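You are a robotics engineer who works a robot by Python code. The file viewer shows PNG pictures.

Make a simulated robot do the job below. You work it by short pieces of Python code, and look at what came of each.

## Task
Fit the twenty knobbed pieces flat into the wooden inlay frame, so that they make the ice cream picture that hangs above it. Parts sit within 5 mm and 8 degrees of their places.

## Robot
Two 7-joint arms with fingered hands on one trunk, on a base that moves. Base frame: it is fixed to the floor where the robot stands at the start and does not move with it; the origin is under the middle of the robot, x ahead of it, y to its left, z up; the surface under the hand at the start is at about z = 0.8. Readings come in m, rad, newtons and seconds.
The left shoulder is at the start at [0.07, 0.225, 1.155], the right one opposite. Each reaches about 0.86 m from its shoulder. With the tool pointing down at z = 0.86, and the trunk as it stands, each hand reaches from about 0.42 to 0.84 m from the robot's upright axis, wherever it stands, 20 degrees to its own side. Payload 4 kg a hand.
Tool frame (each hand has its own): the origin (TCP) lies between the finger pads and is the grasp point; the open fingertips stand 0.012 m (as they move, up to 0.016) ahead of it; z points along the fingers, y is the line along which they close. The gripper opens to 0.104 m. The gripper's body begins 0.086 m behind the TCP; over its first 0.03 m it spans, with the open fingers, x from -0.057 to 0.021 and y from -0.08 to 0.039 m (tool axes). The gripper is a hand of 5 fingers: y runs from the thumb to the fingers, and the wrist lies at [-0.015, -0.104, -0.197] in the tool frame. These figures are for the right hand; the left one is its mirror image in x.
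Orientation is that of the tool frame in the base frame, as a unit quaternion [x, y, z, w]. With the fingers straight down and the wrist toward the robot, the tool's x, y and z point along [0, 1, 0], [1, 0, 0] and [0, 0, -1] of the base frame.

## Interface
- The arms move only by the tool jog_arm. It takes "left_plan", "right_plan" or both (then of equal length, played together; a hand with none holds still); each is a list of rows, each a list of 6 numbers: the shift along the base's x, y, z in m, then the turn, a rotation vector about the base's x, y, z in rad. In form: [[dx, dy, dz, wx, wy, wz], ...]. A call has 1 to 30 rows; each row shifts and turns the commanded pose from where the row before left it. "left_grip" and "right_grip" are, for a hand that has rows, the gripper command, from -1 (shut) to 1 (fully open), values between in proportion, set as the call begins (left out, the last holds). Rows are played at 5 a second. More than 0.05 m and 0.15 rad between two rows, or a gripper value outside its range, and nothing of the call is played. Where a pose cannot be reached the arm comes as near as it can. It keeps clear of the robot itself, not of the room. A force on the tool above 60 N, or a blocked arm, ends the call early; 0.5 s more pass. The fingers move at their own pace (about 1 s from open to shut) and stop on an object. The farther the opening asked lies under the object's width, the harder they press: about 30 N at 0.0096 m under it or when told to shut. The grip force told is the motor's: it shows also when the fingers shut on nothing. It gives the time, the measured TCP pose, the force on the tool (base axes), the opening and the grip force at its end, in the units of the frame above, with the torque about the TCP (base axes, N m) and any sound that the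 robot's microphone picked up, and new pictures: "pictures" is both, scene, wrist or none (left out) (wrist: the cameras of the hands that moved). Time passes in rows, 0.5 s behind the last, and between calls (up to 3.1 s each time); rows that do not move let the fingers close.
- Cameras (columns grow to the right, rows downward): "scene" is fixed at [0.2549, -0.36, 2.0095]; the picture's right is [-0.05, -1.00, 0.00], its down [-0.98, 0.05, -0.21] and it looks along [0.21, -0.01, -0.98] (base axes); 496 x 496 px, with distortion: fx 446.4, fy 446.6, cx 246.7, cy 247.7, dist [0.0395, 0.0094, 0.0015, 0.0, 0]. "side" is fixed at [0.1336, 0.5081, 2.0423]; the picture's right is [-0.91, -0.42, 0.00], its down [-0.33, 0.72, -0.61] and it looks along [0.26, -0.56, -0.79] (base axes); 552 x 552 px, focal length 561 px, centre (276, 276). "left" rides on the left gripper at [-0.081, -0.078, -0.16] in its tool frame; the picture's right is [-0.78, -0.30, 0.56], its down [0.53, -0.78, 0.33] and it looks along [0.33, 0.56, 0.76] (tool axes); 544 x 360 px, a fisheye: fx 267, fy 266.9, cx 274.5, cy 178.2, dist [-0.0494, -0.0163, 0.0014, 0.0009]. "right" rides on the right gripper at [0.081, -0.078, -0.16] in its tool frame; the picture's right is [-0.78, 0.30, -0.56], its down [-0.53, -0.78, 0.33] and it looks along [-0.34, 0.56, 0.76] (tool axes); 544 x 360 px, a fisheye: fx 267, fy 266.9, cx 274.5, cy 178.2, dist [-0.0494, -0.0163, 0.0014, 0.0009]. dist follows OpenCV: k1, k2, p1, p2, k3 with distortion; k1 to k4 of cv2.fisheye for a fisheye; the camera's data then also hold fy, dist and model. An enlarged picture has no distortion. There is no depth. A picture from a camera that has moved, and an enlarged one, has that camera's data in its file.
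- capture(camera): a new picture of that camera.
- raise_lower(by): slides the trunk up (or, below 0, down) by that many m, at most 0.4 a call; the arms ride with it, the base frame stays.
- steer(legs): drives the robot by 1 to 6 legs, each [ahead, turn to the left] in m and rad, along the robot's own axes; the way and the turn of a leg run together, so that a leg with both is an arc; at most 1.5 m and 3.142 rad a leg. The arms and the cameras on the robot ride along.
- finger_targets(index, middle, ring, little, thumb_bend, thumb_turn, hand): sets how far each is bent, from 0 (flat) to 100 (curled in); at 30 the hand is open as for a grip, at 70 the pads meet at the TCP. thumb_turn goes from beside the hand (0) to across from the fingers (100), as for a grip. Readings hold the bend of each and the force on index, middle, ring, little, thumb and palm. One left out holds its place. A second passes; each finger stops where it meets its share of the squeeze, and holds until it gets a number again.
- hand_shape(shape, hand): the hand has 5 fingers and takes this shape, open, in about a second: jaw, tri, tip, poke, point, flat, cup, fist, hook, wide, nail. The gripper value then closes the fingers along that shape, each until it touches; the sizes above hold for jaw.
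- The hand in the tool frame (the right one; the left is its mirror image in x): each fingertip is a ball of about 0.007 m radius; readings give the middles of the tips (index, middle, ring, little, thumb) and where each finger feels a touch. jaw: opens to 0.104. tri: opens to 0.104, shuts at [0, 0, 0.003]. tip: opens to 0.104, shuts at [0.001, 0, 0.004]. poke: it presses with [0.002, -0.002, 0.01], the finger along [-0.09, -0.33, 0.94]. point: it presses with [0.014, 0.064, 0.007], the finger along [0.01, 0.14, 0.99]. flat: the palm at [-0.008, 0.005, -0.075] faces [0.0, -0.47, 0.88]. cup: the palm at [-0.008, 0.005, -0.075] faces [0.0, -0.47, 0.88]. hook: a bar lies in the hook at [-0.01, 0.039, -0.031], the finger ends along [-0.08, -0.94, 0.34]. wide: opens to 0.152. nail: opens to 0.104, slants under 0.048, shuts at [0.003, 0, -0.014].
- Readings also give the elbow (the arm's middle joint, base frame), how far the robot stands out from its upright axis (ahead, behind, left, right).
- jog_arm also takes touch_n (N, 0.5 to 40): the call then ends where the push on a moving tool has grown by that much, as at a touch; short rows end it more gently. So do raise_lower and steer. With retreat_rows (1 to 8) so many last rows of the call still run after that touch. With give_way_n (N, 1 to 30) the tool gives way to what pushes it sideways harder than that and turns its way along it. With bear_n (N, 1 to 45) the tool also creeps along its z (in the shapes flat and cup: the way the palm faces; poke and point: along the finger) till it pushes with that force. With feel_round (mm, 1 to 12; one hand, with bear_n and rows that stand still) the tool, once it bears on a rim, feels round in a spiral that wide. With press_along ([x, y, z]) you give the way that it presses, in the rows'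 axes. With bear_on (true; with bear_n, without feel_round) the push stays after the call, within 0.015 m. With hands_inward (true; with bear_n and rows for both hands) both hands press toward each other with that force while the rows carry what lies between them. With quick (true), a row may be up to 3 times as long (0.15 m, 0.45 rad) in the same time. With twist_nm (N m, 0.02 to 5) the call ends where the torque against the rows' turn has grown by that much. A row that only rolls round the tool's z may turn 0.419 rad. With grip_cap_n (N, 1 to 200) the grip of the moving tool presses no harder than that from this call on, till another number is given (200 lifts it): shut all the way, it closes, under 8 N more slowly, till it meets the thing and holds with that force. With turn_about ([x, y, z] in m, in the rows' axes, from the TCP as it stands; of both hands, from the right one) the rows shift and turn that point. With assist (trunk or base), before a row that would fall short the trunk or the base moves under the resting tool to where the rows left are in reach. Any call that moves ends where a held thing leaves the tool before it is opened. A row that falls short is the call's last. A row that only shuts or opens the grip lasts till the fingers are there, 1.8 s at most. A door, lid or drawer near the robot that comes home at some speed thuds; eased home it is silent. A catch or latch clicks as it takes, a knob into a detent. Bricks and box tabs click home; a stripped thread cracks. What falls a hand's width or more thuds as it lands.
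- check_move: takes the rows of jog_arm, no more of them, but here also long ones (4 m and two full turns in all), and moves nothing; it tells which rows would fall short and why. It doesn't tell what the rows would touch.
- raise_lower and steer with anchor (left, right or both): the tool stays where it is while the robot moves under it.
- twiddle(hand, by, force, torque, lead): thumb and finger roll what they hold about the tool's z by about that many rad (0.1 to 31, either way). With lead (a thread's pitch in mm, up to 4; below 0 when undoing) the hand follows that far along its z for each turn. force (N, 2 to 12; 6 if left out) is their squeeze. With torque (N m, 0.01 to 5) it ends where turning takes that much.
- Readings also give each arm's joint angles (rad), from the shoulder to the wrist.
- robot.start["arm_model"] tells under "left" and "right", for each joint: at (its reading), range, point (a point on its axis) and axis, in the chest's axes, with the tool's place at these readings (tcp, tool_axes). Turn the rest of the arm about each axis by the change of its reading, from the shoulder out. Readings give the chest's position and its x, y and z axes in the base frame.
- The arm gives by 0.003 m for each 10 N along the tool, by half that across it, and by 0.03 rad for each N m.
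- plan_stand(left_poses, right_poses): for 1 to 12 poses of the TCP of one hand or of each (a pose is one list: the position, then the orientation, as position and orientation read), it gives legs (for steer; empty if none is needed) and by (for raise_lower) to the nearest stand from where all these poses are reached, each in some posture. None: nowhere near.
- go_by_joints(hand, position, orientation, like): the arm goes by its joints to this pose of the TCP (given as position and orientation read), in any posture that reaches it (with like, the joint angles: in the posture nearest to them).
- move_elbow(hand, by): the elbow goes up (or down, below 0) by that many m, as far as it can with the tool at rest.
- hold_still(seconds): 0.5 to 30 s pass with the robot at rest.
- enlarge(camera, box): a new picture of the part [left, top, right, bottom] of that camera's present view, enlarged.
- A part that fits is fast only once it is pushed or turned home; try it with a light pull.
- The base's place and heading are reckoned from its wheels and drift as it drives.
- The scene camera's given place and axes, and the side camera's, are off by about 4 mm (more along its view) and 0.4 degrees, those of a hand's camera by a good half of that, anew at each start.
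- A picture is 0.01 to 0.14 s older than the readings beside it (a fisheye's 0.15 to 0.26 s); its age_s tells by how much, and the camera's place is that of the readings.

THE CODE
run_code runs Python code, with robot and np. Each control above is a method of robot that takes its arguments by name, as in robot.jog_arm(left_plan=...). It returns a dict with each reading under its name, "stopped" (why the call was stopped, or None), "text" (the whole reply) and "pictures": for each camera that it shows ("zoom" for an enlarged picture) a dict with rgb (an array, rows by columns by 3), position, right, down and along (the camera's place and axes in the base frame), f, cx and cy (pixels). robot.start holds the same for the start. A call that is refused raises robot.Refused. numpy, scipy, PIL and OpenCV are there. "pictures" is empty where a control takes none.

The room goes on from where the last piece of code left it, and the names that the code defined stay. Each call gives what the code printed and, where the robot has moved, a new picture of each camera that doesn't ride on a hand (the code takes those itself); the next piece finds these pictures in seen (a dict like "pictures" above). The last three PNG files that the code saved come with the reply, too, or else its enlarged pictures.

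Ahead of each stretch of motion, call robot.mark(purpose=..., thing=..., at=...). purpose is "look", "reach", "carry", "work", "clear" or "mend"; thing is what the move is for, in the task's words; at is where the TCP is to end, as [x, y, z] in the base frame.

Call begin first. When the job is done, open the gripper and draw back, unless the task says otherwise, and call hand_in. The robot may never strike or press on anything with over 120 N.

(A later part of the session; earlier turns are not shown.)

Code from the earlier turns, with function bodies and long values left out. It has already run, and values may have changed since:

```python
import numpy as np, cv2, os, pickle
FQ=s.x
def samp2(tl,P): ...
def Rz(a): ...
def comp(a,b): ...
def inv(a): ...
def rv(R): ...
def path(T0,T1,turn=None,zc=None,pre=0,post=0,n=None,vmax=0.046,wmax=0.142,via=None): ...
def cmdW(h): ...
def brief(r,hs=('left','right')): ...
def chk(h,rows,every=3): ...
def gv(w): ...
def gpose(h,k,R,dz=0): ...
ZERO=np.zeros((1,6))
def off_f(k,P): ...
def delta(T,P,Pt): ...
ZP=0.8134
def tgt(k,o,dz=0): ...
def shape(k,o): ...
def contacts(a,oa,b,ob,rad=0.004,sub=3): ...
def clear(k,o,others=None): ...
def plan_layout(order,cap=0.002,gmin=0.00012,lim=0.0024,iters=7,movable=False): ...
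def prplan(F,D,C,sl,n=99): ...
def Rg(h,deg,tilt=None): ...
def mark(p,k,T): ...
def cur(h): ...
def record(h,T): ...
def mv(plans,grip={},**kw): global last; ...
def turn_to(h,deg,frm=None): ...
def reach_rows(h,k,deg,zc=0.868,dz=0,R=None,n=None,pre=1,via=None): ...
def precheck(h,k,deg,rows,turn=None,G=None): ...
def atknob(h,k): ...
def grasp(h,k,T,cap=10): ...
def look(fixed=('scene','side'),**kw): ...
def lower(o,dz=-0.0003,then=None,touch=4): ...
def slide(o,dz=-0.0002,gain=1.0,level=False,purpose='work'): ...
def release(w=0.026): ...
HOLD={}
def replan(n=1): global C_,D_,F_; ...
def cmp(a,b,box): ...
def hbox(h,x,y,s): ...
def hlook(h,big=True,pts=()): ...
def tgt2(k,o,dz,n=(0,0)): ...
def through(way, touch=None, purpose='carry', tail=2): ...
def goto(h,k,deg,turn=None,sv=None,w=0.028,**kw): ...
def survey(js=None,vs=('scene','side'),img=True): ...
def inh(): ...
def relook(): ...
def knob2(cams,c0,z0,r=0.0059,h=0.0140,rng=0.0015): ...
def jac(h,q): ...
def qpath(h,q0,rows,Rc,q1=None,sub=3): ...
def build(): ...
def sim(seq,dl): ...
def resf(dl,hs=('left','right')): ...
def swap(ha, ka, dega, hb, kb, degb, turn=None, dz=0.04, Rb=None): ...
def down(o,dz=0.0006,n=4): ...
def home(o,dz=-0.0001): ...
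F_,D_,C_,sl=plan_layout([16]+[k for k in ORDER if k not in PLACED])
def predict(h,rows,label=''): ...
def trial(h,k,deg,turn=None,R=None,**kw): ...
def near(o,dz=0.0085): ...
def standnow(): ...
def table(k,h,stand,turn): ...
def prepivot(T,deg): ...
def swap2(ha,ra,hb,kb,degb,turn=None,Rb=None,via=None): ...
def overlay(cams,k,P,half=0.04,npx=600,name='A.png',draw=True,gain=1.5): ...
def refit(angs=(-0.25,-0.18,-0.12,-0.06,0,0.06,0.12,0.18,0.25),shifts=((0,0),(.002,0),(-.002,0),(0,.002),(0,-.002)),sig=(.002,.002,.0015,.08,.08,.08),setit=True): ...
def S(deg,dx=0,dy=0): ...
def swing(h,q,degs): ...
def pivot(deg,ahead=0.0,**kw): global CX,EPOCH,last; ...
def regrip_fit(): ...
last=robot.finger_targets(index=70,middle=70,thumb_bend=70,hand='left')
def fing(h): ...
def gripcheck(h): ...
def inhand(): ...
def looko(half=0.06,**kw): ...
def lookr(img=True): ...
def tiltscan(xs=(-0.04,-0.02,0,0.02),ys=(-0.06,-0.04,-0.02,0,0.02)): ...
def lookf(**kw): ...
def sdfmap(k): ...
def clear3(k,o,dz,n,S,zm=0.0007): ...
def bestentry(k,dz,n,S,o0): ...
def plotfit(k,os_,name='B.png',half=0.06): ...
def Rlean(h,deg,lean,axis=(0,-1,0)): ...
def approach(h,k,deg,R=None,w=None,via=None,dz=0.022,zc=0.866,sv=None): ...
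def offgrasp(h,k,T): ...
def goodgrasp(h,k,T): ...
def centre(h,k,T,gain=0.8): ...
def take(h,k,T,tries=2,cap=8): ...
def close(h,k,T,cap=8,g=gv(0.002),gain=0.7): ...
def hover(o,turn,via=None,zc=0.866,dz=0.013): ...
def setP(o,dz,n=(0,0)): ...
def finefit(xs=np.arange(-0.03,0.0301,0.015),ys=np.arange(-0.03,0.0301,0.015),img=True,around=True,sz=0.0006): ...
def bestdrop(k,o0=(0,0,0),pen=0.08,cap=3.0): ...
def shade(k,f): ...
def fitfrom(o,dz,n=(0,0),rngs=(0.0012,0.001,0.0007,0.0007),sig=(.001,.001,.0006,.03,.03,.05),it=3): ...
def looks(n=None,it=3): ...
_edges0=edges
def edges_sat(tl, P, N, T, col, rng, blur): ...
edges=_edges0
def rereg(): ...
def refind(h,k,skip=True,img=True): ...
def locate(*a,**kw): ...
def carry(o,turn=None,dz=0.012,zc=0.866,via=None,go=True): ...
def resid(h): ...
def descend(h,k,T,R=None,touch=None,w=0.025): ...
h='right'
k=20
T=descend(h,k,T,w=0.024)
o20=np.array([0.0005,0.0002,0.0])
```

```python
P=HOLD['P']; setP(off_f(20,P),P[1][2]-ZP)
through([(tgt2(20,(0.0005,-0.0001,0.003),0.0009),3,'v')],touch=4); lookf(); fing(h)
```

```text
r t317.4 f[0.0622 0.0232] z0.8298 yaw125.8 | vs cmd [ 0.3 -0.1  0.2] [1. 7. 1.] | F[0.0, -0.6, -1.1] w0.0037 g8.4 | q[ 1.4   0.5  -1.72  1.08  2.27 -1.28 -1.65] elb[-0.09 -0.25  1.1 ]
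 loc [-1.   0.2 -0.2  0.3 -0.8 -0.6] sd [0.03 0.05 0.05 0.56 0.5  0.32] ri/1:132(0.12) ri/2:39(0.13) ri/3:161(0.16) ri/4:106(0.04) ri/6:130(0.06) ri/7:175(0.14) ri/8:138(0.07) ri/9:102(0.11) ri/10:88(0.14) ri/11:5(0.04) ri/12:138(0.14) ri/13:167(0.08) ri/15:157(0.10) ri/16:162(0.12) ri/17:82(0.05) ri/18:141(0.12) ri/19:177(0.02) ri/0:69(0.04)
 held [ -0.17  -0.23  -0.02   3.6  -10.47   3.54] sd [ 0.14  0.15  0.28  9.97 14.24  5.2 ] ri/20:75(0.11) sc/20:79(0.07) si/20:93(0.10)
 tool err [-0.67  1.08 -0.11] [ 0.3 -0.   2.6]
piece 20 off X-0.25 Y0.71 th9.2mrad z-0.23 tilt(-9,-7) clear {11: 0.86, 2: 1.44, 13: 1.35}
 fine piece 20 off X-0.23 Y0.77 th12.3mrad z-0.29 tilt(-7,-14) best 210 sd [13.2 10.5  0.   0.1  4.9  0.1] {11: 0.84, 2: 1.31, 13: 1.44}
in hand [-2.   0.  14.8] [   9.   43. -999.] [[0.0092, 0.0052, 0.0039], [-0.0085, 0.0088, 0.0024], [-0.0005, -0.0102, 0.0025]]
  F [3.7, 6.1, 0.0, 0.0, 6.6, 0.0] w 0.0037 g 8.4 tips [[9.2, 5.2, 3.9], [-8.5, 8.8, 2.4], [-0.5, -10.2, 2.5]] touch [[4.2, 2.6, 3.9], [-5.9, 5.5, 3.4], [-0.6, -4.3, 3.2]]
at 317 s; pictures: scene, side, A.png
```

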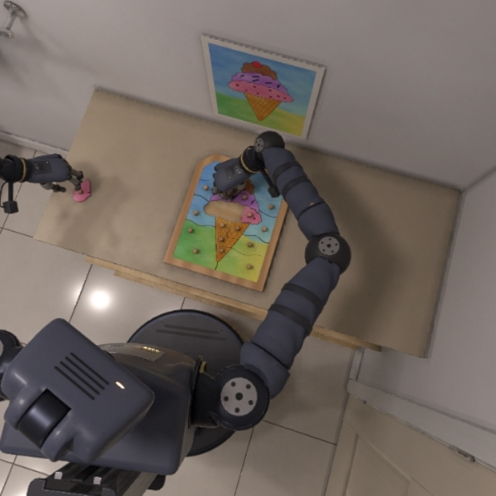

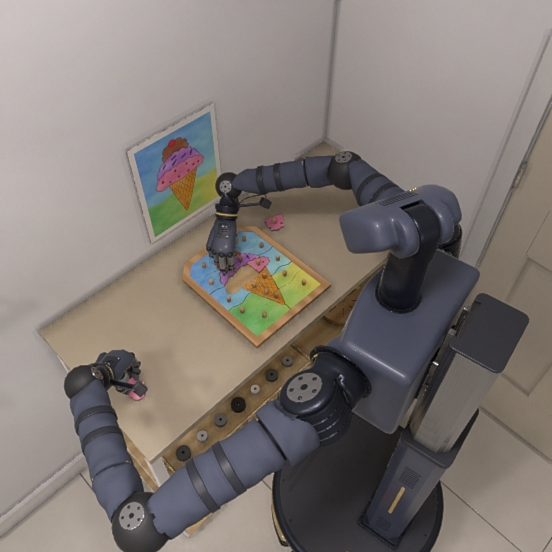

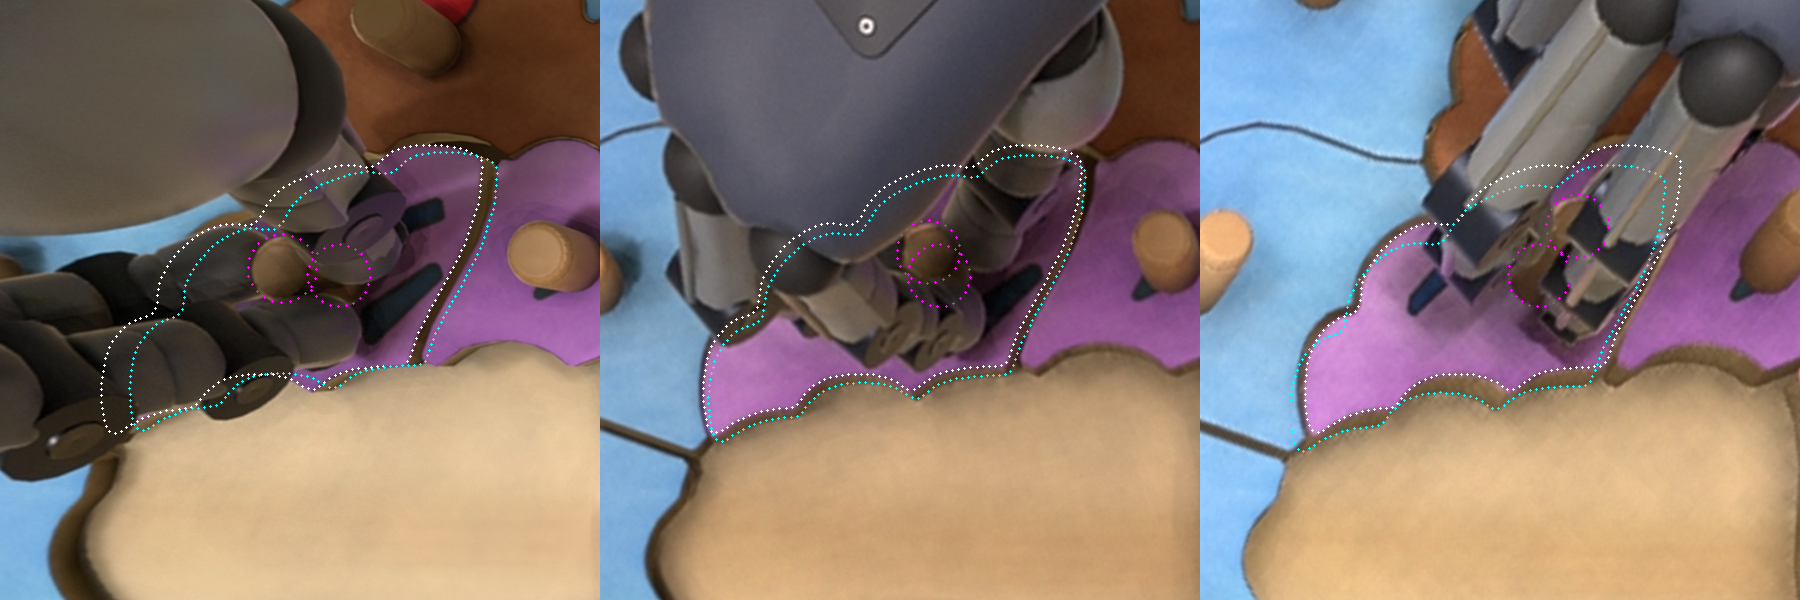

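```python
P=HOLD['P']; setP(off_f(20,P),P[1][2]-ZP)
through([(tgt2(20,(0.0018,0.0002,0.0),0.0005),2,'l')],purpose='work',grip_cap_n=2.5); lookf(); fing(h)
o=off_f(20,HOLD['P'])
if abs(o[2])<0.03 and o[0]>0.0009 and HOLD['P'][1][2]-ZP<0.0012: release(0.02); fing(h)
```

```text
r t318.7 f[0.0642 0.0238] z0.8302 yaw125.0 | vs cmd [0.7 1.  0.7] [-1.  3. -1.] | F[0.0, -0.3, 0.7] w0.0036 g2.8 | q[ 1.4   0.5  -1.71  1.07  2.27 -1.28 -1.64] elb[-0.09 -0.25  1.1 ]
 loc [-1.  -0.3  0.9  0.4 -1.4 -1.5] sd [0.03 0.05 0.06 0.56 0.51 0.32] ri/1:131(0.12) ri/2:39(0.13) ri/3:155(0.17) ri/4:98(0.05) ri/6:131(0.06) ri/7:182(0.15) ri/8:137(0.07) ri/9:102(0.11) ri/10:88(0.15) ri/11:12(0.05) ri/12:139(0.14) ri/13:172(0.08) ri/15:151(0.10) ri/16:162(0.12) ri/17:82(0.05) ri/18:144(0.13) ri/19:178(0.02) ri/0:71(0.05)
 held [-0.32 -0.27 -0.54  5.72  0.95 10.24] sd [ 0.14  0.15  0.23 10.31 15.66  5.08] ri/20:75(0.10) sc/20:80(0.09) si/20:105(0.15)
 tool err [ 0.16  0.34 -0.15] [-0.4 -0.3 -5.6]
piece 20 off X1.77 Y0.16 th4.6mrad z-1.19 tilt(3,-5) clear {11: 0.27, 2: 0.3, 13: 1.83}
 fine piece 20 off X1.84 Y0.18 th8.3mrad z-1.34 tilt(13,-5) best 210 sd [12.4 10.3  0.1  0.1  3.9  0.1] {11: 0.27, 2: 0.14, 13: 1.87}
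in hand [-1.7 -0.2 15.5] [ -13.   38. -999.] [[0.0085, 0.0066, 0.004], [-0.0086, 0.0105, 0.0037], [-0.0007, -0.0118, 0.0024]]
  F [2.0, 3.3, 0.0, 0.0, 2.5, 0.0] w 0.0036 g 2.8 tips [[8.5, 6.6, 4.0], [-8.6, 10.5, 3.7], [-0.7, -11.8, 2.4]] touch [[4.0, 3.2, 3.9], [-5.5, 6.1, 3.2], [-0.5, -4.8, 2.9]]
  F [0.0, 0.0, 0.1, 0.0, 0.1, 0.0] w 0.019 g 0.1 tips [[8.9, 16.9, 4.4], [-9.8, 16.2, 3.8], [-0.2, -17.4, 3.1]] touch [None, None, None]
at 320 s; pictures: scene, side, A.png
```

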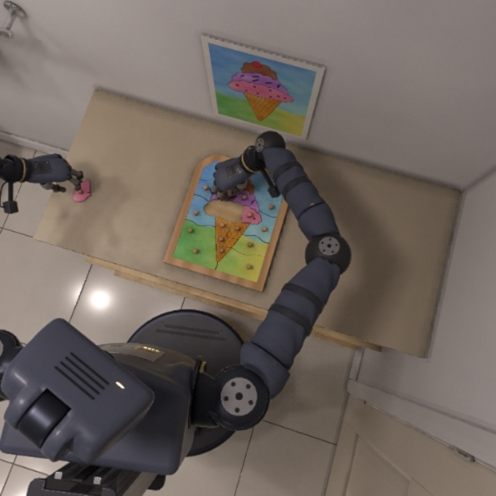

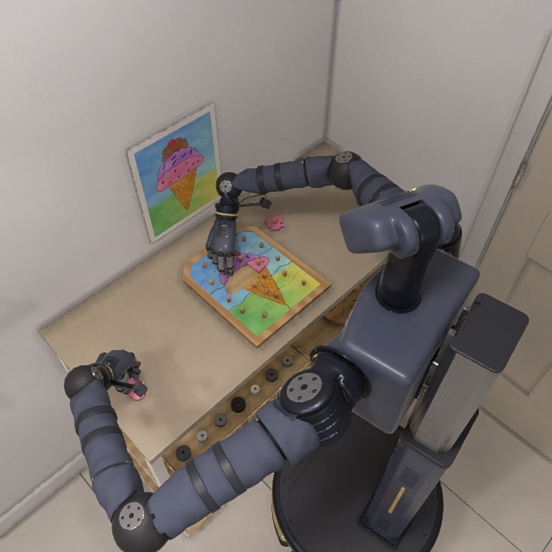

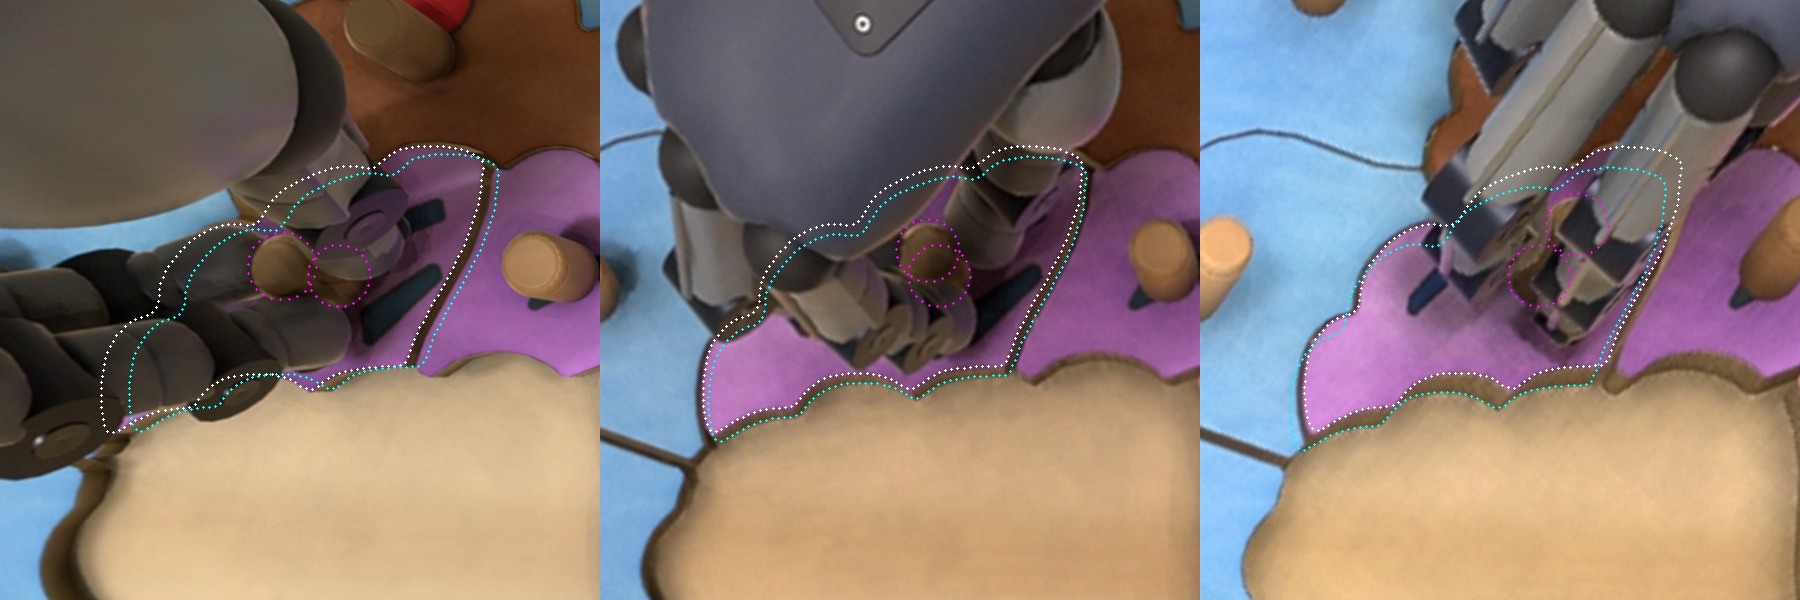

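```python
for d in(90,100,110,120): trial('right',14,d,turn=-162.3)
trial('left',5,-54); TL_=refind('left',5); brief(last,['left'])
```

```text
14 90 -72 every row is in reach
   joint margins [1.2  0.75 0.48 0.48 0.55 0.05 0.29] elbow zmin 1.10 Ymin -0.42 walls [0.082 0.241] q6 min 0.58
14 100 -62 every row is in reach
   joint margins [1.21 0.78 0.48 0.47 0.54 0.1  0.4 ] elbow zmin 1.10 Ymin -0.42 walls [0.08  0.246] q6 min 0.58
14 110 -52 every row is in reach
   joint margins [1.21 0.82 0.48 0.46 0.55 0.17 0.52] elbow zmin 1.10 Ymin -0.42 walls [0.063 0.252] q6 min 0.58
14 120 -42 every row is in reach
   joint margins [1.21 0.86 0.48 0.45 0.57 0.25 0.64] elbow zmin 1.10 Ymin -0.41 walls [0.047 0.244] q6 min 0.57
5 -54 -100 every row is in reach
   joint margins [1.7  0.56 1.18 0.8  1.01 0.8  1.95] elbow zmin 1.05 Ymin 0.37 walls [0.175 0.595] q6 min 0.88
 loc [-0.1 -0.6  0.9 -0.5 -2.3  0.8] sd [1.68 1.23 1.78 5.39 3.84 4.74] le/6:47(0.07) le/0:150(0.04)
 knob chg [-0.6 -0.9]
 moved [-0.6 -0.8 -0. ] [0. 0. 4.] le/5:118(0.13)
 knob in tool [ 1.3 11.1 57.6]
 loc [-0.5 -0.5  1.6  1.5 -3.7  2. ] sd [0.35 0.13 0.6  1.78 1.97 1.09] le/5:124(0.08) le/6:47(0.04) le/0:159(0.04)
 knob chg [ 0.  -0.1]
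 moved [ 0. -0. -0.] [-0. -0. -2.] le/5:123(0.07)
 knob in tool [ 1.6 11.3 58.4]
 l t320.2 f[-0.0559  0.4361] z0.8615 yaw-53.6 | vs cmd [ 0.1 -0.3  0.1] [ 2.  0. -0.] | F[0.0, -0.9, -0.4] w0.0198 g0.1 | q[ 1.09  1.2  -1.26  1.68  1.85 -0.96 -0.81] elb[-0.41  0.6   1.1 ]
at 320 s; pictures: scene, side, C.png
```

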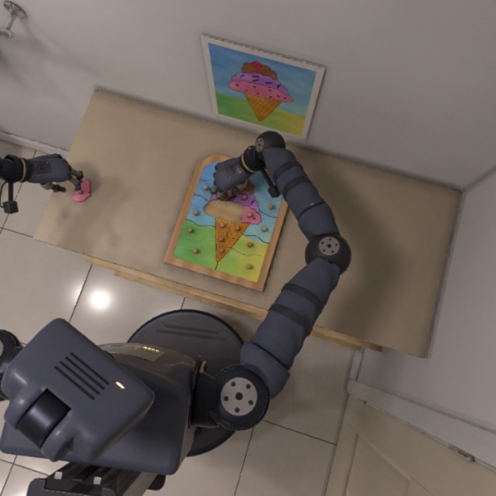

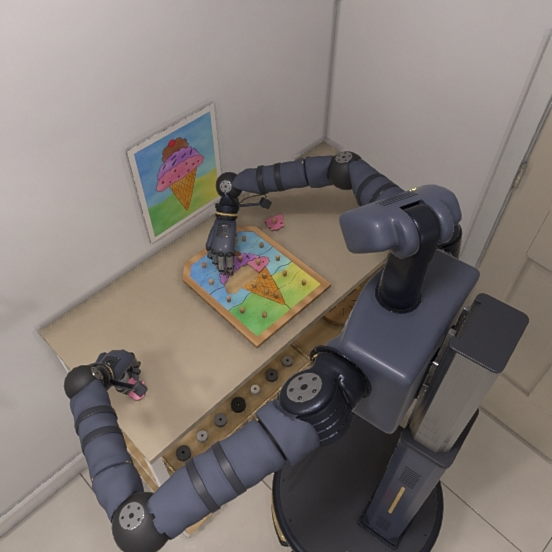

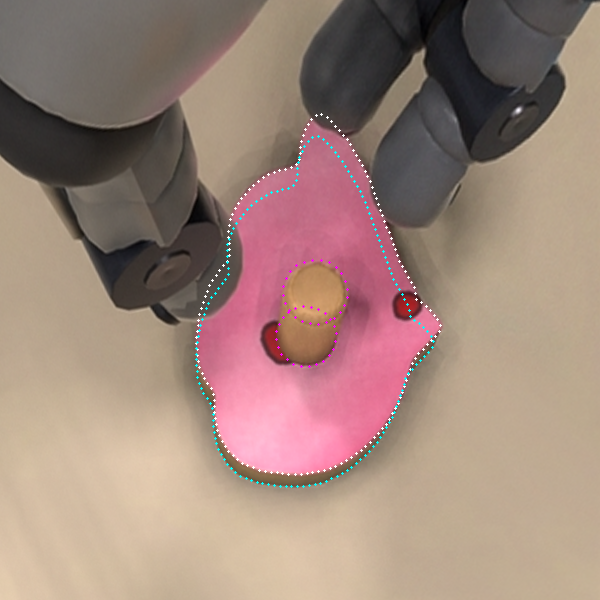

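```python
G14=gpose('right',14,Rg('right',110),0.024); ra=path(cmdW('right'),G14,turn=turn_to('right',110),zc=0.866,pre=1); print(len(ra),chk('right',ra))
G=gpose('left',5,Rg('left',-54)); d=np.r_[G[1]-TL_[1]+0.65*resid('left')+[0,0,0.0005],rv(G[0]@TL_[0].T)]; lat=d*[1,1,0,1,1,1]; dn=d*[0,0,1,0,0,0]
rb=np.array([lat*0.3+dn*0.08,lat*0.45+dn*0.2,lat*0.25+dn*0.28,dn*0.26,dn*0.18]); rb=np.vstack([np.zeros((len(ra)-len(rb),6)),rb]); print(np.round(d*1e3,1))
mark('reach',5,G); mv({'right':np.vstack([ra,ZERO,ZERO]),'left':np.vstack([rb,ZERO,ZERO])},{'left':gv(0.024)}); fing('left')
h='left'; k=5; T=refind(h,k); print(np.round(offgrasp(h,k,T)*1e3,1)); survey(); replan(2); plotfit(5,[D_[5],bestdrop(5,(0,-3,0),pen=0.05)],name='A.png')
```

```text
8 every row is in reach
[  4.2 -11.2 -43.2  -3.2   1.8  -8. ]
 r t322.5 f[ 0.1124 -0.1981] z0.8431 yaw110.0 | vs cmd [ 2.7 -2.2 -0.6] [-0. -6.  0.] | F[-0.2, 0.6, -0.1] w0.0190 g0.0 | q[ 1.41  0.82 -1.69  0.9   2.29 -1.43 -1.82] elb[-0.13 -0.34  1.12]
 l t322.5 f[-0.0481  0.4262] z0.8181 yaw-54.2 | vs cmd [-0.2 -1.  -0.1] [ 5. -2. -2.] | F[-0.5, -0.1, 0.9] w0.0232 g0.1 | q[ 1.02  1.13 -1.28  1.61  1.83 -0.88 -0.86] elb[-0.4   0.59  1.08]
  F [0.0, 0.0, 0.0, 0.0, 0.0, 0.1] w 0.0232 g 0.1 tips [[-8.3, 18.4, 3.3], [9.2, 18.9, 3.8], [0.7, -20.3, 2.9]] touch [None, None, None]
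 loc [ 1.8  0.2 -1.4  1.7 -7.1  1.1] sd [1.74 2.29 2.11 6.73 5.28 5.76] le/7:92(0.13) le/0:44(0.16)
 knob chg [ 0.4 -0.3]
 moved [ 0.5 -0.3  0. ] [0. 0. 5.] le/5:44(0.29)
 knob in tool [-0.9 -1.7 13.1]
 loc [ 0.9  0.3 -0.3  5.4 -8.4  3.4] sd [0.41 0.27 0.92 2.94 4.27 1.25] le/5:68(0.09) le/7:80(0.10) le/0:39(0.17)
 knob chg [-0.3 -0.2]
 moved [-0.2 -0.1  0. ] [-0.  0.  1.] le/5:70(0.16)
 knob in tool [-0.3 -1.2 14.2]
[-1.1 -1.2 -0.3]
  frame chg [-0.    0.01 -0.  ] sc/0:412(0.09) si/0:569(0.04)
  piece 11 off X0.93 Y0.46 th6.6mrad z-1.26 tilt(0,1) chg [ 0.1 -0.1  7.2] sd [0.05 0.05 0.18 3.74] 
  piece 20 off X2.03 Y-0.17 th-0.4mrad z-1.18 tilt(2,2) chg [ 0.2 -0.3 -8.8] sd [0.05 0.05 0.15 2.64] 
  offs {18: [0.5, -0.5, -4.1], 16: [1.2, -0.8, -4.2], 19: [-0.3, 0.5, -0.9], 4: [0.8, 0.1, 1.1], 6: [-1.4, 0.4, -0.2], 3: [-0.4, -0.7, -5.7], 11: [0.9, 0.5, 6.6], 15: [0.4, -0.7, 1.5], 1: [-0.8, -0.6, -4.8], 7: [-0.7, 0.4, -7.3], 17: [-1.2, -0.1, -26.8], 2: [1.5, -0.5, -19.7], 10: [-1.9, 1.0, -18.5], 9: [-2.7, 0.1, -26.9], 8: [-2.4, 0.1, 0.6], 13: [1.6, -0.8, 1.5], 12: [0.6, -0.5, -16.3], 20: [2.0, -0.2, -0.4]}
 5 final [-0.3  0.7  0. ] drop [ 0.4 -1.9  0. ] clear 1.47
 14 final [-0.6  0.2  0. ] drop [-0.6  0.2  0. ] clear 1.45
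 clearances {5: 1.5, 14: 1.5} slack 0.00
 best drop [ 0.4 -1.9  2.6] {11: 3.04, 7: 1.46, 9: 3.7, 20: 1.46}
at 323 s; pictures: scene, side, C.png, B.png, A.png
```

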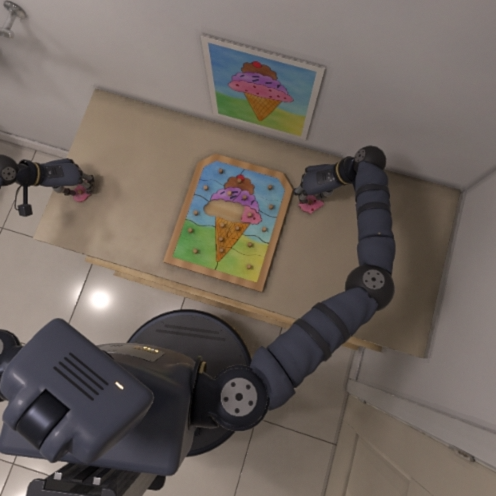

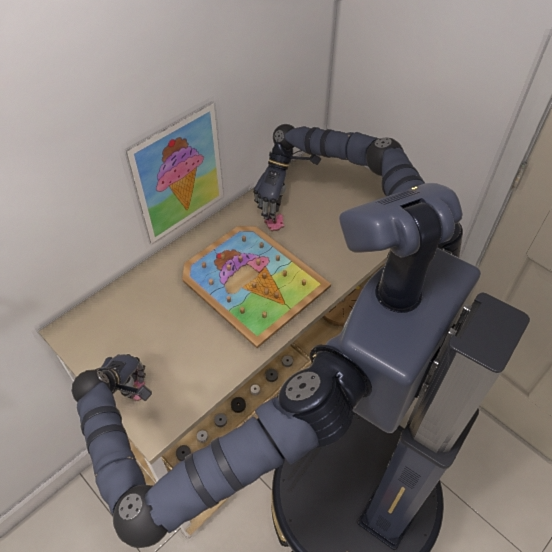

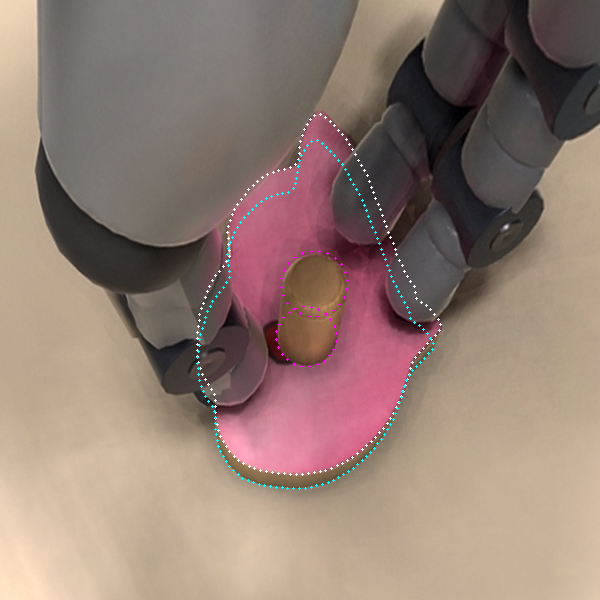

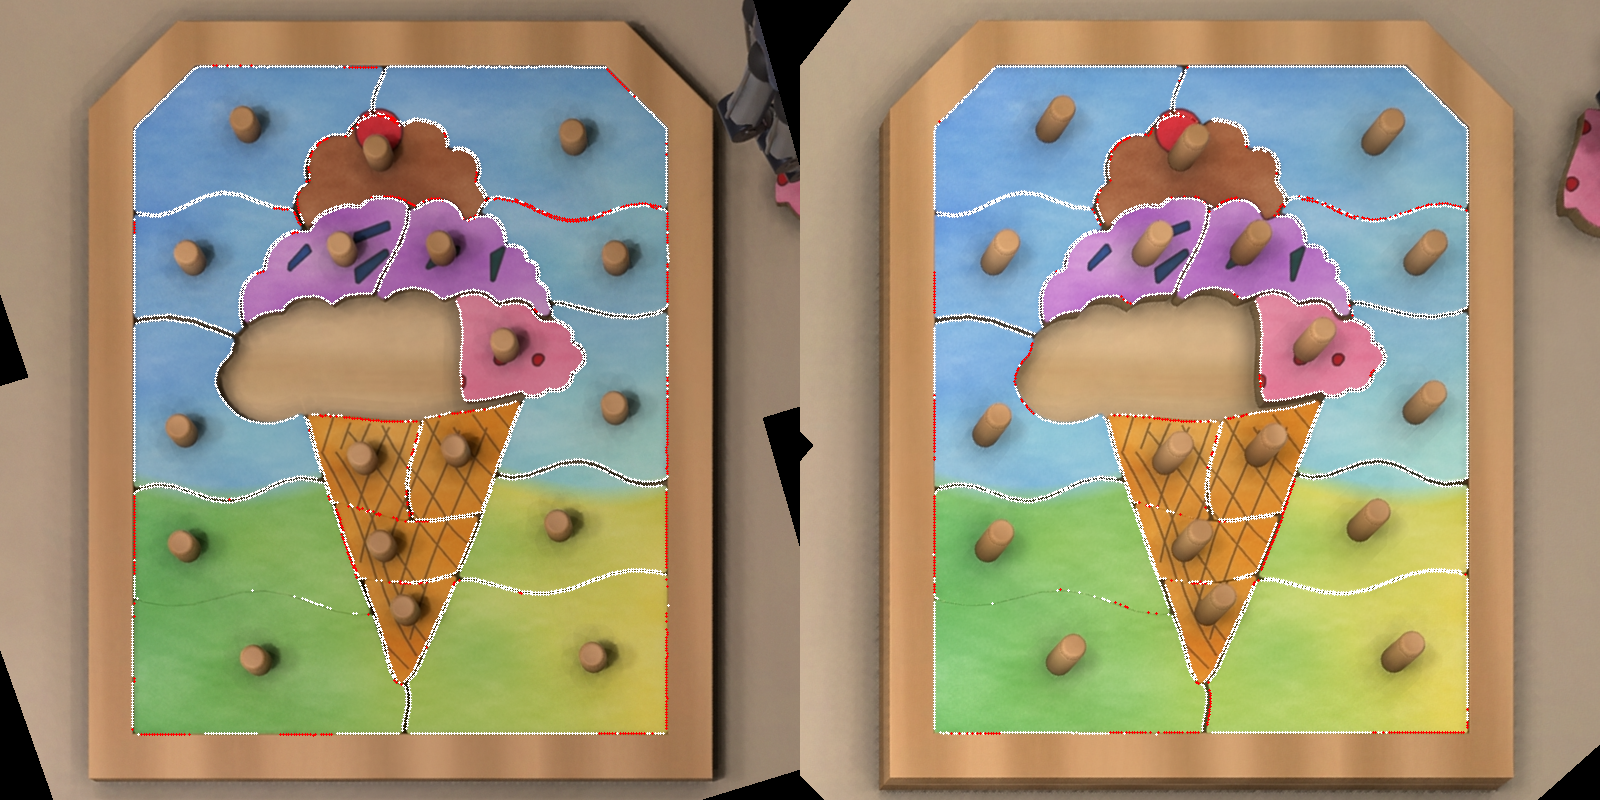

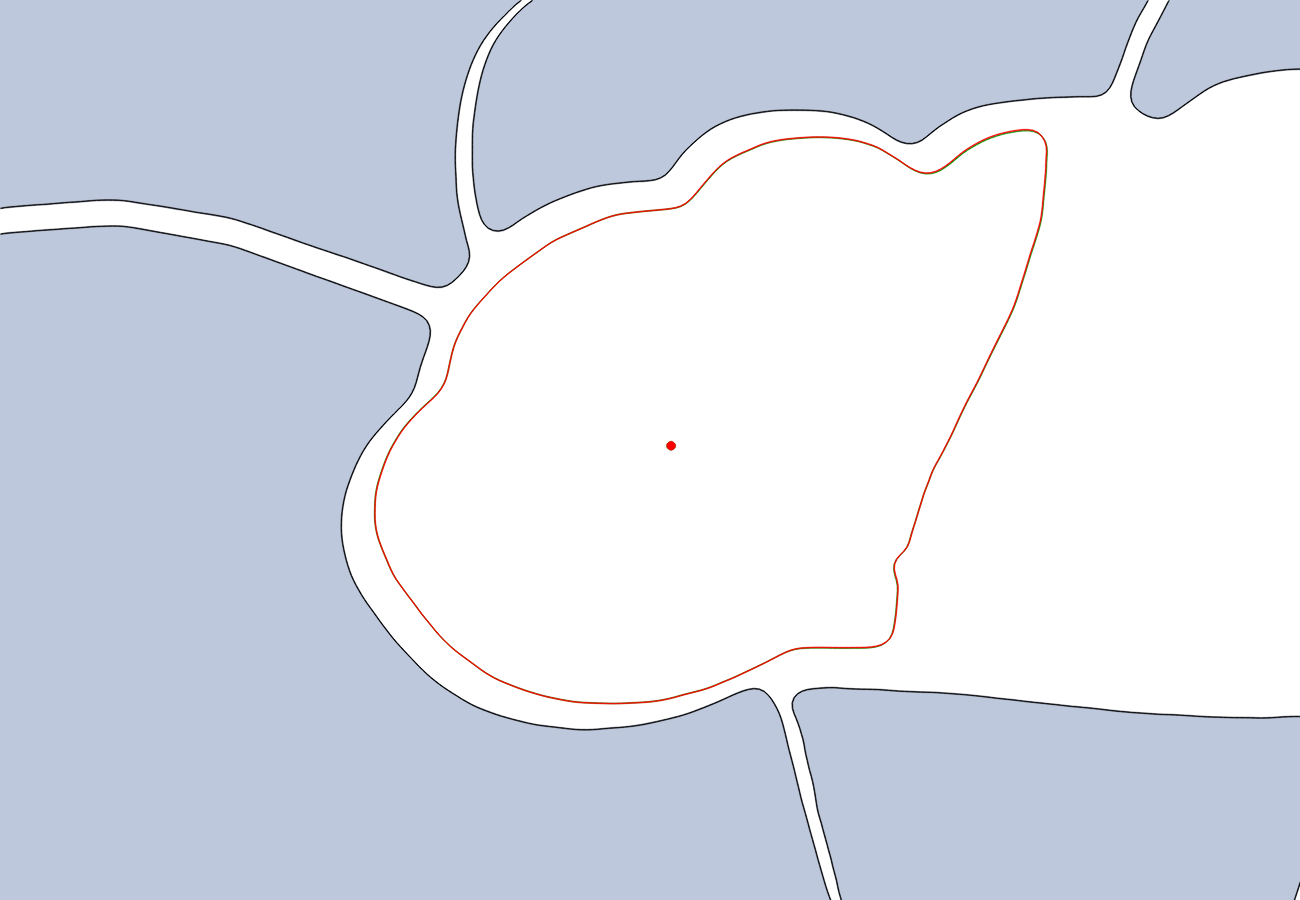

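```python
o5=np.array([0.0004,-0.0017,0.002])
if close(h,k,T): hover(o5,-46.3)
```

```text
l t324.7 f[-0.0495  0.4251] z0.8193 yaw-54.2 | vs cmd [-1.1 -1.2  1.1] [ 4. -1. -1.] | F[-0.1, 0.2, -0.1] w0.0024 g6.1 | q[ 1.02  1.14 -1.28  1.62  1.83 -0.88 -0.86] elb[-0.39  0.59  1.08]
  F [3.2, 4.6, 0.0, 0.0, 5.8, 0.0] w 0.0024 g 6.1 tips [[-8.7, 4.3, 3.7], [8.3, 8.2, 3.9], [0.6, -10.8, 3.9]] touch [[-4.7, 3.3, 3.4], [4.4, 4.5, 4.2], [-0.3, -5.1, 3.0]]
  knob by tips [1.2 0.5] res [-0.3 -0.5 -0.5] angles [159.  48. -93.]
 loc [-0.2 -0.1  0.1 -0.2  0.2 -0.8] sd [0.43 0.48 0.4  1.35 1.89 1.53] le/7:78(0.04) le/0:0(0.41)
 knob chg [ 2.1 -0.6]
 moved [ 2.1 -0.9  0. ] [ 0. -0. 45.] le/5:48(0.06)
in hand [ 2.4  0.2 14.2] [    7.     8. -1000.] [[-0.0087, 0.0043, 0.0037], [0.0083, 0.0082, 0.0039], [0.0006, -0.0108, 0.0039]]
13 every row is in reach {} 0.105
 l t327.8 f[0.0105 0.0544] z0.8408 yaw-103.5 | vs cmd [-3.1  0.4  1.3] [ 1. -2.  2.] | F[0.3, -0.8, -0.6] w0.0024 g5.6 | q[ 1.22  0.15 -1.36  1.14  1.79 -1.23 -1.12] elb[-0.18  0.37  1.05]
  F [3.4, 5.3, 0.0, 0.0, 4.8, 0.0] w 0.0024 g 5.6 tips [[-8.7, 4.3, 3.7], [7.4, 8.7, 4.3], [-0.5, -10.0, 2.6]] touch [[-4.2, 3.3, 4.8], [5.0, 6.2, 4.1], [0.8, -5.2, 3.6]]
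 loc [ 2.3  0.4  0.3  1.1 -0.4 -0.7] sd [0.05 0.05 0.06 0.52 0.5  0.34] le/1:207(0.09) le/2:32(0.26) le/3:231(0.10) le/4:212(0.07) le/6:222(0.12) le/7:195(0.11) le/8:118(0.08) le/9:93(0.14) le/10:109(0.17) le/11:170(0.09) le/12:62(0.13) le/13:19(0.26) le/14:32(0.09) le/15:155(0.04) le/16:16(0.13) le/17:86(0.07) le/18:19(0.06) le/19:148(0.20) le/20:21(0.08) le/0:144(0.06)
 held [ 0.07 -0.39  0.06  3.85 -1.3   8.82] sd [ 0.23  0.19  0.43 17.08 23.53 21.62] le/5:36(0.16) sc/5:43(0.11) si/5:30(0.24)
 tool err [-1.14  0.92  0.45] [ 0.5 11.5 -0.1]
piece 5 off X-0.70 Y-1.11 th10.7mrad z12.48 tilt(15,10) clear {11: 3.24, 7: 0.7, 9: 2.69, 20: 2.82}
131 0.07 (0, 0) piece 5 off X-0.41 Y-0.88 th70.2mrad z12.49 tilt(-11,-24) le/5:49(0.10) sc/5:44(0.16) si/5:45(0.13) [ 0.2  0.2  0.8 27.5 37.7 19.7]
128 0 (0, 0) piece 5 off X-0.44 Y-0.94 th57.9mrad z12.54 tilt(-11,-18) le/5:49(0.10) sc/5:42(0.16) si/5:45(0.15) [ 0.2  0.2  0.8 27.8 38.7 19. ]
127 -0.07 (0, 0) piece 5 off X-0.45 Y-0.98 th50.0mrad z12.58 tilt(-10,-13) le/5:47(0.10) sc/5:43(0.16) si/5:44(0.16) [ 0.1  0.2  0.8 28.  39.6 17. ]
126 0.14 (0, 0) piece 5 off X-0.40 Y-0.82 th83.2mrad z12.38 tilt(-7,-30) le/5:48(0.09) sc/5:41(0.15) si/5:47(0.11) [ 0.2  0.2  0.8 27.5 36.7 22.9]
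118 -0.14 (0, 0) piece 5 off X-0.47 Y-1.02 th43.1mrad z12.65 tilt(-11,-7) le/5:44(0.09) sc/5:44(0.15) si/5:44(0.15) [ 0.2  0.2  0.8 29.4 40.2 18.4]
{11: 2.94, 7: 0.83, 9: 3.66, 20: 0.67}
 fine piece 5 off X-0.43 Y-0.90 th64.9mrad z12.55 tilt(-11,-20) best 109 sd [22.8 12.9  0.   0.1  8.8  0.3] {11: 2.96, 7: 0.81, 9: 3.63, 20: 0.9}
in hand [ 2.9  0.2 14.1] [ -11.   47. -999.] [[-0.0087, 0.0043, 0.0037], [0.0074, 0.0087, 0.0043], [-0.0005, -0.01, 0.0026]]
at 328 s; pictures: scene, side, C.png, A.png
```

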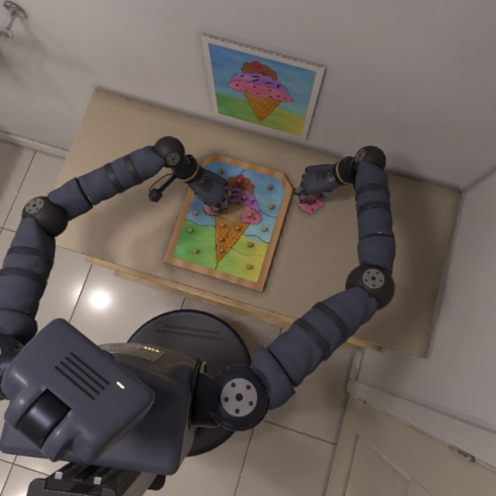

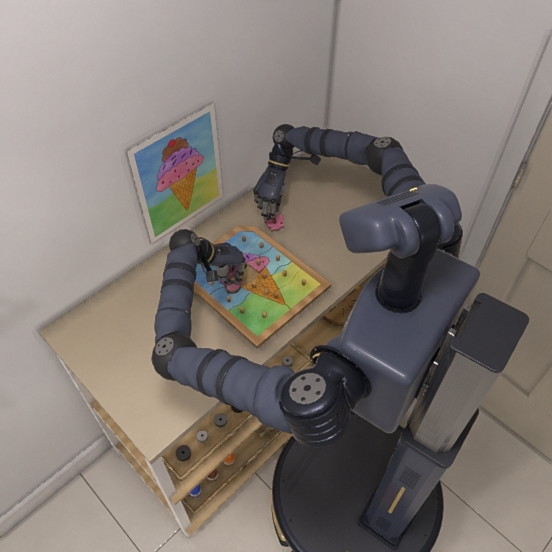

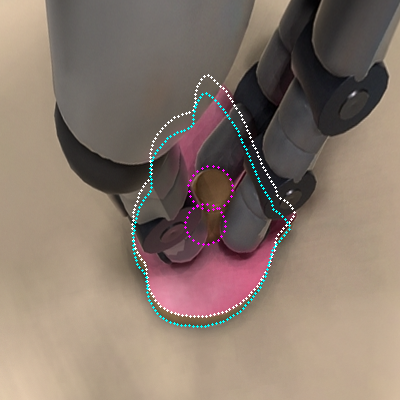

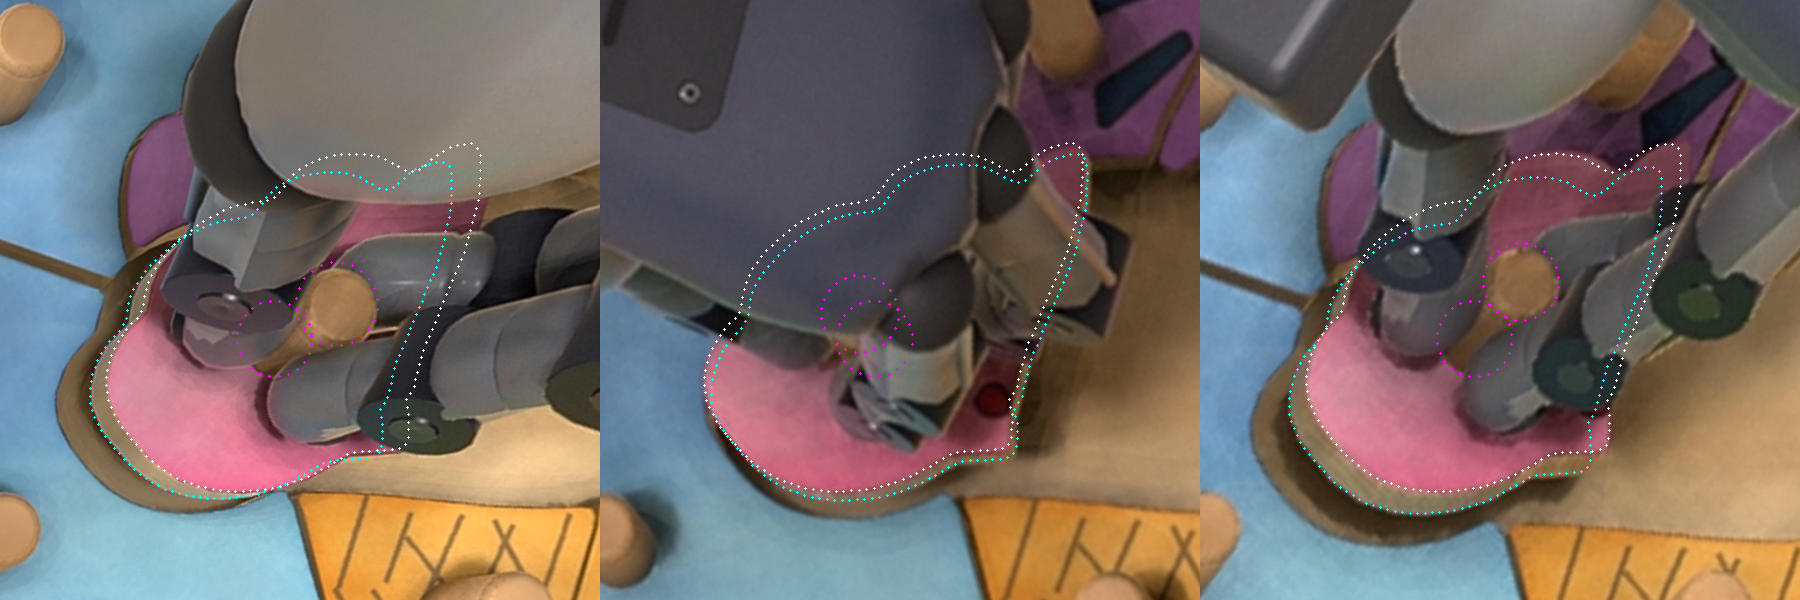

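```python
def edges_ad(tl,P,N,T,col,rng,blur):
    ins,ok=samp2(tl,(P-N*(0.0012+rng*0.5))[None]); f=(ins[0].mean(-1)/col.mean(-1)).clip(0.25,1.2); f=np.where(ok[0],f,1.0)
    return _edges0(tl,P,N,T,col*f[:,None],rng,blur)
def held_ad(fn,*a,**kw):
    global edges
    edges=edges_ad
    try: return fn(*a,**kw)
    finally: edges=_edges0
held_ad(fitfrom,(-0.00043,-0.0009,0.04),0.0135,(-0.005,-0.005))
held_ad(finefit,np.arange(-0.02,0.021,0.02),np.arange(-0.02,0.021,0.02)); inh()
```

```text
piece 5 off X-0.45 Y-1.01 th48.2mrad z12.99 tilt(-26,-2) le/5:51(0.11) sc/5:58(0.11) si/5:72(0.15) {11: 3.03, 7: 0.85, 9: 3.5, 20: 1.62}
in hand [ 2.9  0.3 13.7] [ -29.   33. -999.] [[-0.0087, 0.0043, 0.0037], [0.0074, 0.0087, 0.0043], [-0.0005, -0.01, 0.0026]]
 fine piece 5 off X-0.47 Y-1.01 th48.9mrad z13.02 tilt(-24,-2) best 148 sd [11.1 10.5  0.   0.   4.6  0.2] {11: 3.04, 7: 0.83, 9: 3.49, 20: 1.6}
in hand [ 2.9  0.3 13.7] [ -28.   32. -999.] [[-0.0087, 0.0043, 0.0037], [0.0074, 0.0087, 0.0043], [-0.0005, -0.01, 0.0026]]
at 328 s; pictures: A.png
```

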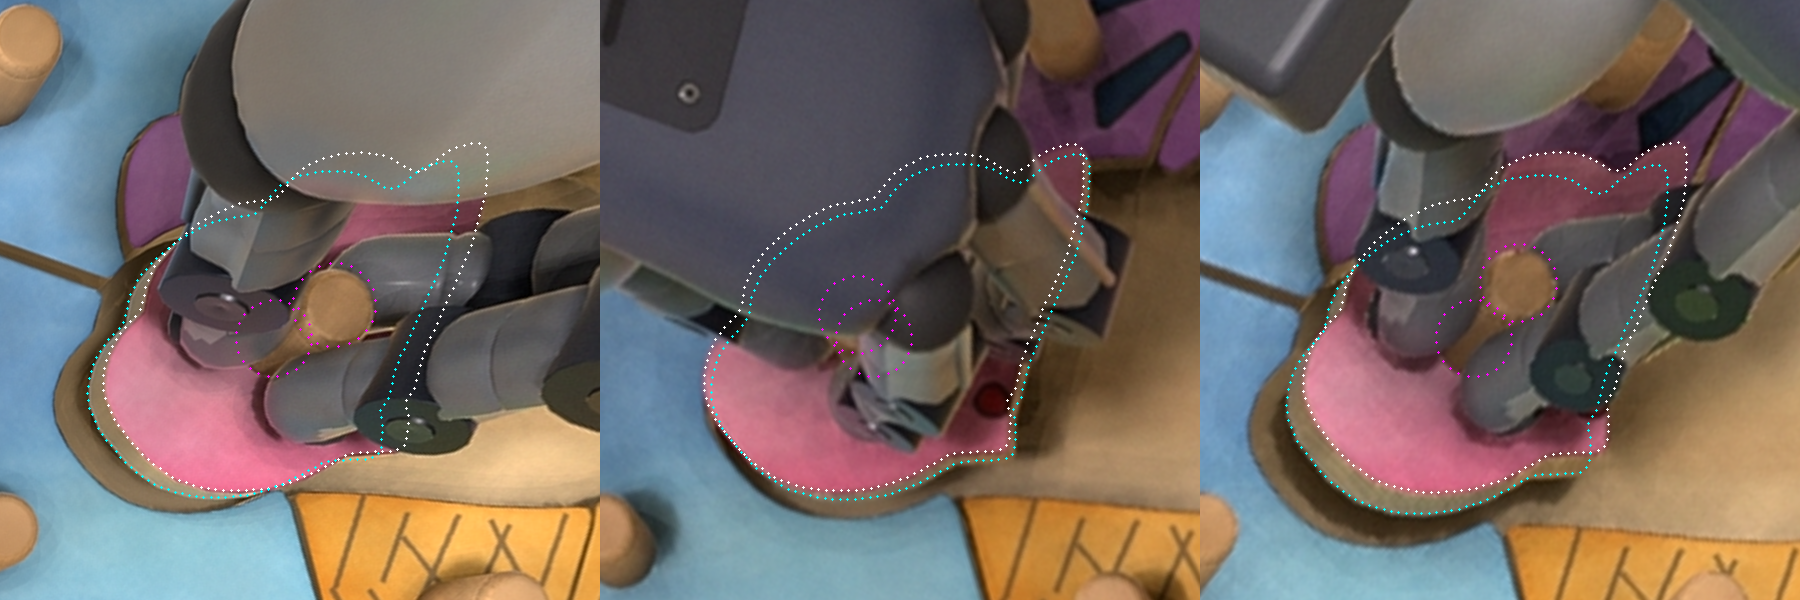

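```python
def comp_resid(g=0.5):
    h=HOLD['h']; e=g*resid(h); P=HOLD['P']; T=HOLD['T']; HOLD['P']=(P[0],P[1]-e); HOLD['T']=(T[0],T[1]-e); print(' resid comp',np.round(Rz(-FQ[2])@e*1e3,1))
def looka():
    look(); P=HOLD['P']; k=HOLD['k']; held_ad(fitfrom,off_f(k,P),P[1][2]-ZP,(Rz(-FQ[2])@P[0][:,2])[:2],rngs=(0.002,0.0012,0.0008,0.0007)); held_ad(finefit,np.arange(-0.02,0.021,0.02),np.arange(-0.02,0.021,0.02)); fing(HOLD['h'])
setP(off_f(5,HOLD['P']),0.0138,(-0.015,0.0)); comp_resid(0.4)
through([(tgt2(5,o5,0.0088),2,'l')]); looka()
```

```text
resid comp [-1.2 -0.3  0.5]
 l t328.7 f[0.0098 0.0534] z0.8362 yaw-106.1 | vs cmd [-3.   0.4  0.8] [-3.  4.  2.] | F[0.1, 0.7, -0.2] w0.0024 g5.3 | q[ 1.21  0.12 -1.36  1.09  1.81 -1.27 -1.19] elb[-0.18  0.36  1.05]
 loc [ 1.8  0.9  0.6 -0.6 -0.4 -0.7] sd [0.05 0.05 0.06 0.56 0.55 0.36] le/1:205(0.10) le/2:23(0.28) le/3:229(0.11) le/4:179(0.07) le/6:221(0.13) le/7:193(0.10) le/8:114(0.09) le/9:93(0.12) le/10:109(0.17) le/11:185(0.10) le/12:67(0.13) le/13:32(0.15) le/15:137(0.04) le/16:8(0.07) le/17:85(0.07) le/18:17(0.06) le/19:160(0.22) le/20:33(0.17) le/0:154(0.06)
 held [-0.1   0.05  0.04  6.85 -8.71 10.03] sd [ 0.14  0.18  0.42 17.65 20.07 12.13] le/5:49(0.10) sc/5:45(0.10) si/5:53(0.09)
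 tool err [-2.78 -0.11  0.42] [-7.2  0.8 -1.8]
piece 5 off X-2.51 Y-1.91 th10.2mrad z8.27 tilt(-5,-2) clear {11: 5.08, 7: -1.27, 9: 0.87, 20: 3.99}
piece 5 off X-2.48 Y-1.89 th12.7mrad z8.32 tilt(-14,-7) le/5:60(0.11) sc/5:55(0.11) si/5:75(0.14) {11: 5.05, 7: -1.25, 9: 0.93, 20: 3.97}
in hand [ 2.8  0.3 13.8] [ -30.   46. -999.] [[-0.0087, 0.0043, 0.0037], [0.0074, 0.0087, 0.0043], [-0.0005, -0.01, 0.0026]]
 fine piece 5 off X-2.52 Y-1.92 th8.5mrad z8.38 tilt(-14,-3) best 153 sd [11.6 14.   0.1  0.1  8.3  0.2] {11: 5.09, 7: -1.29, 9: 0.83, 20: 4.0}
  F [3.3, 5.4, 0.1, 0.0, 4.8, 0.1] w 0.0024 g 5.3 tips [[-8.7, 4.3, 3.7], [7.4, 8.7, 4.3], [-0.5, -10.0, 2.6]] touch [[-3.5, 3.4, 4.4], [5.3, 5.0, 4.1], [1.2, -4.7, 2.7]]
at 329 s; pictures: scene, side, A.png
```

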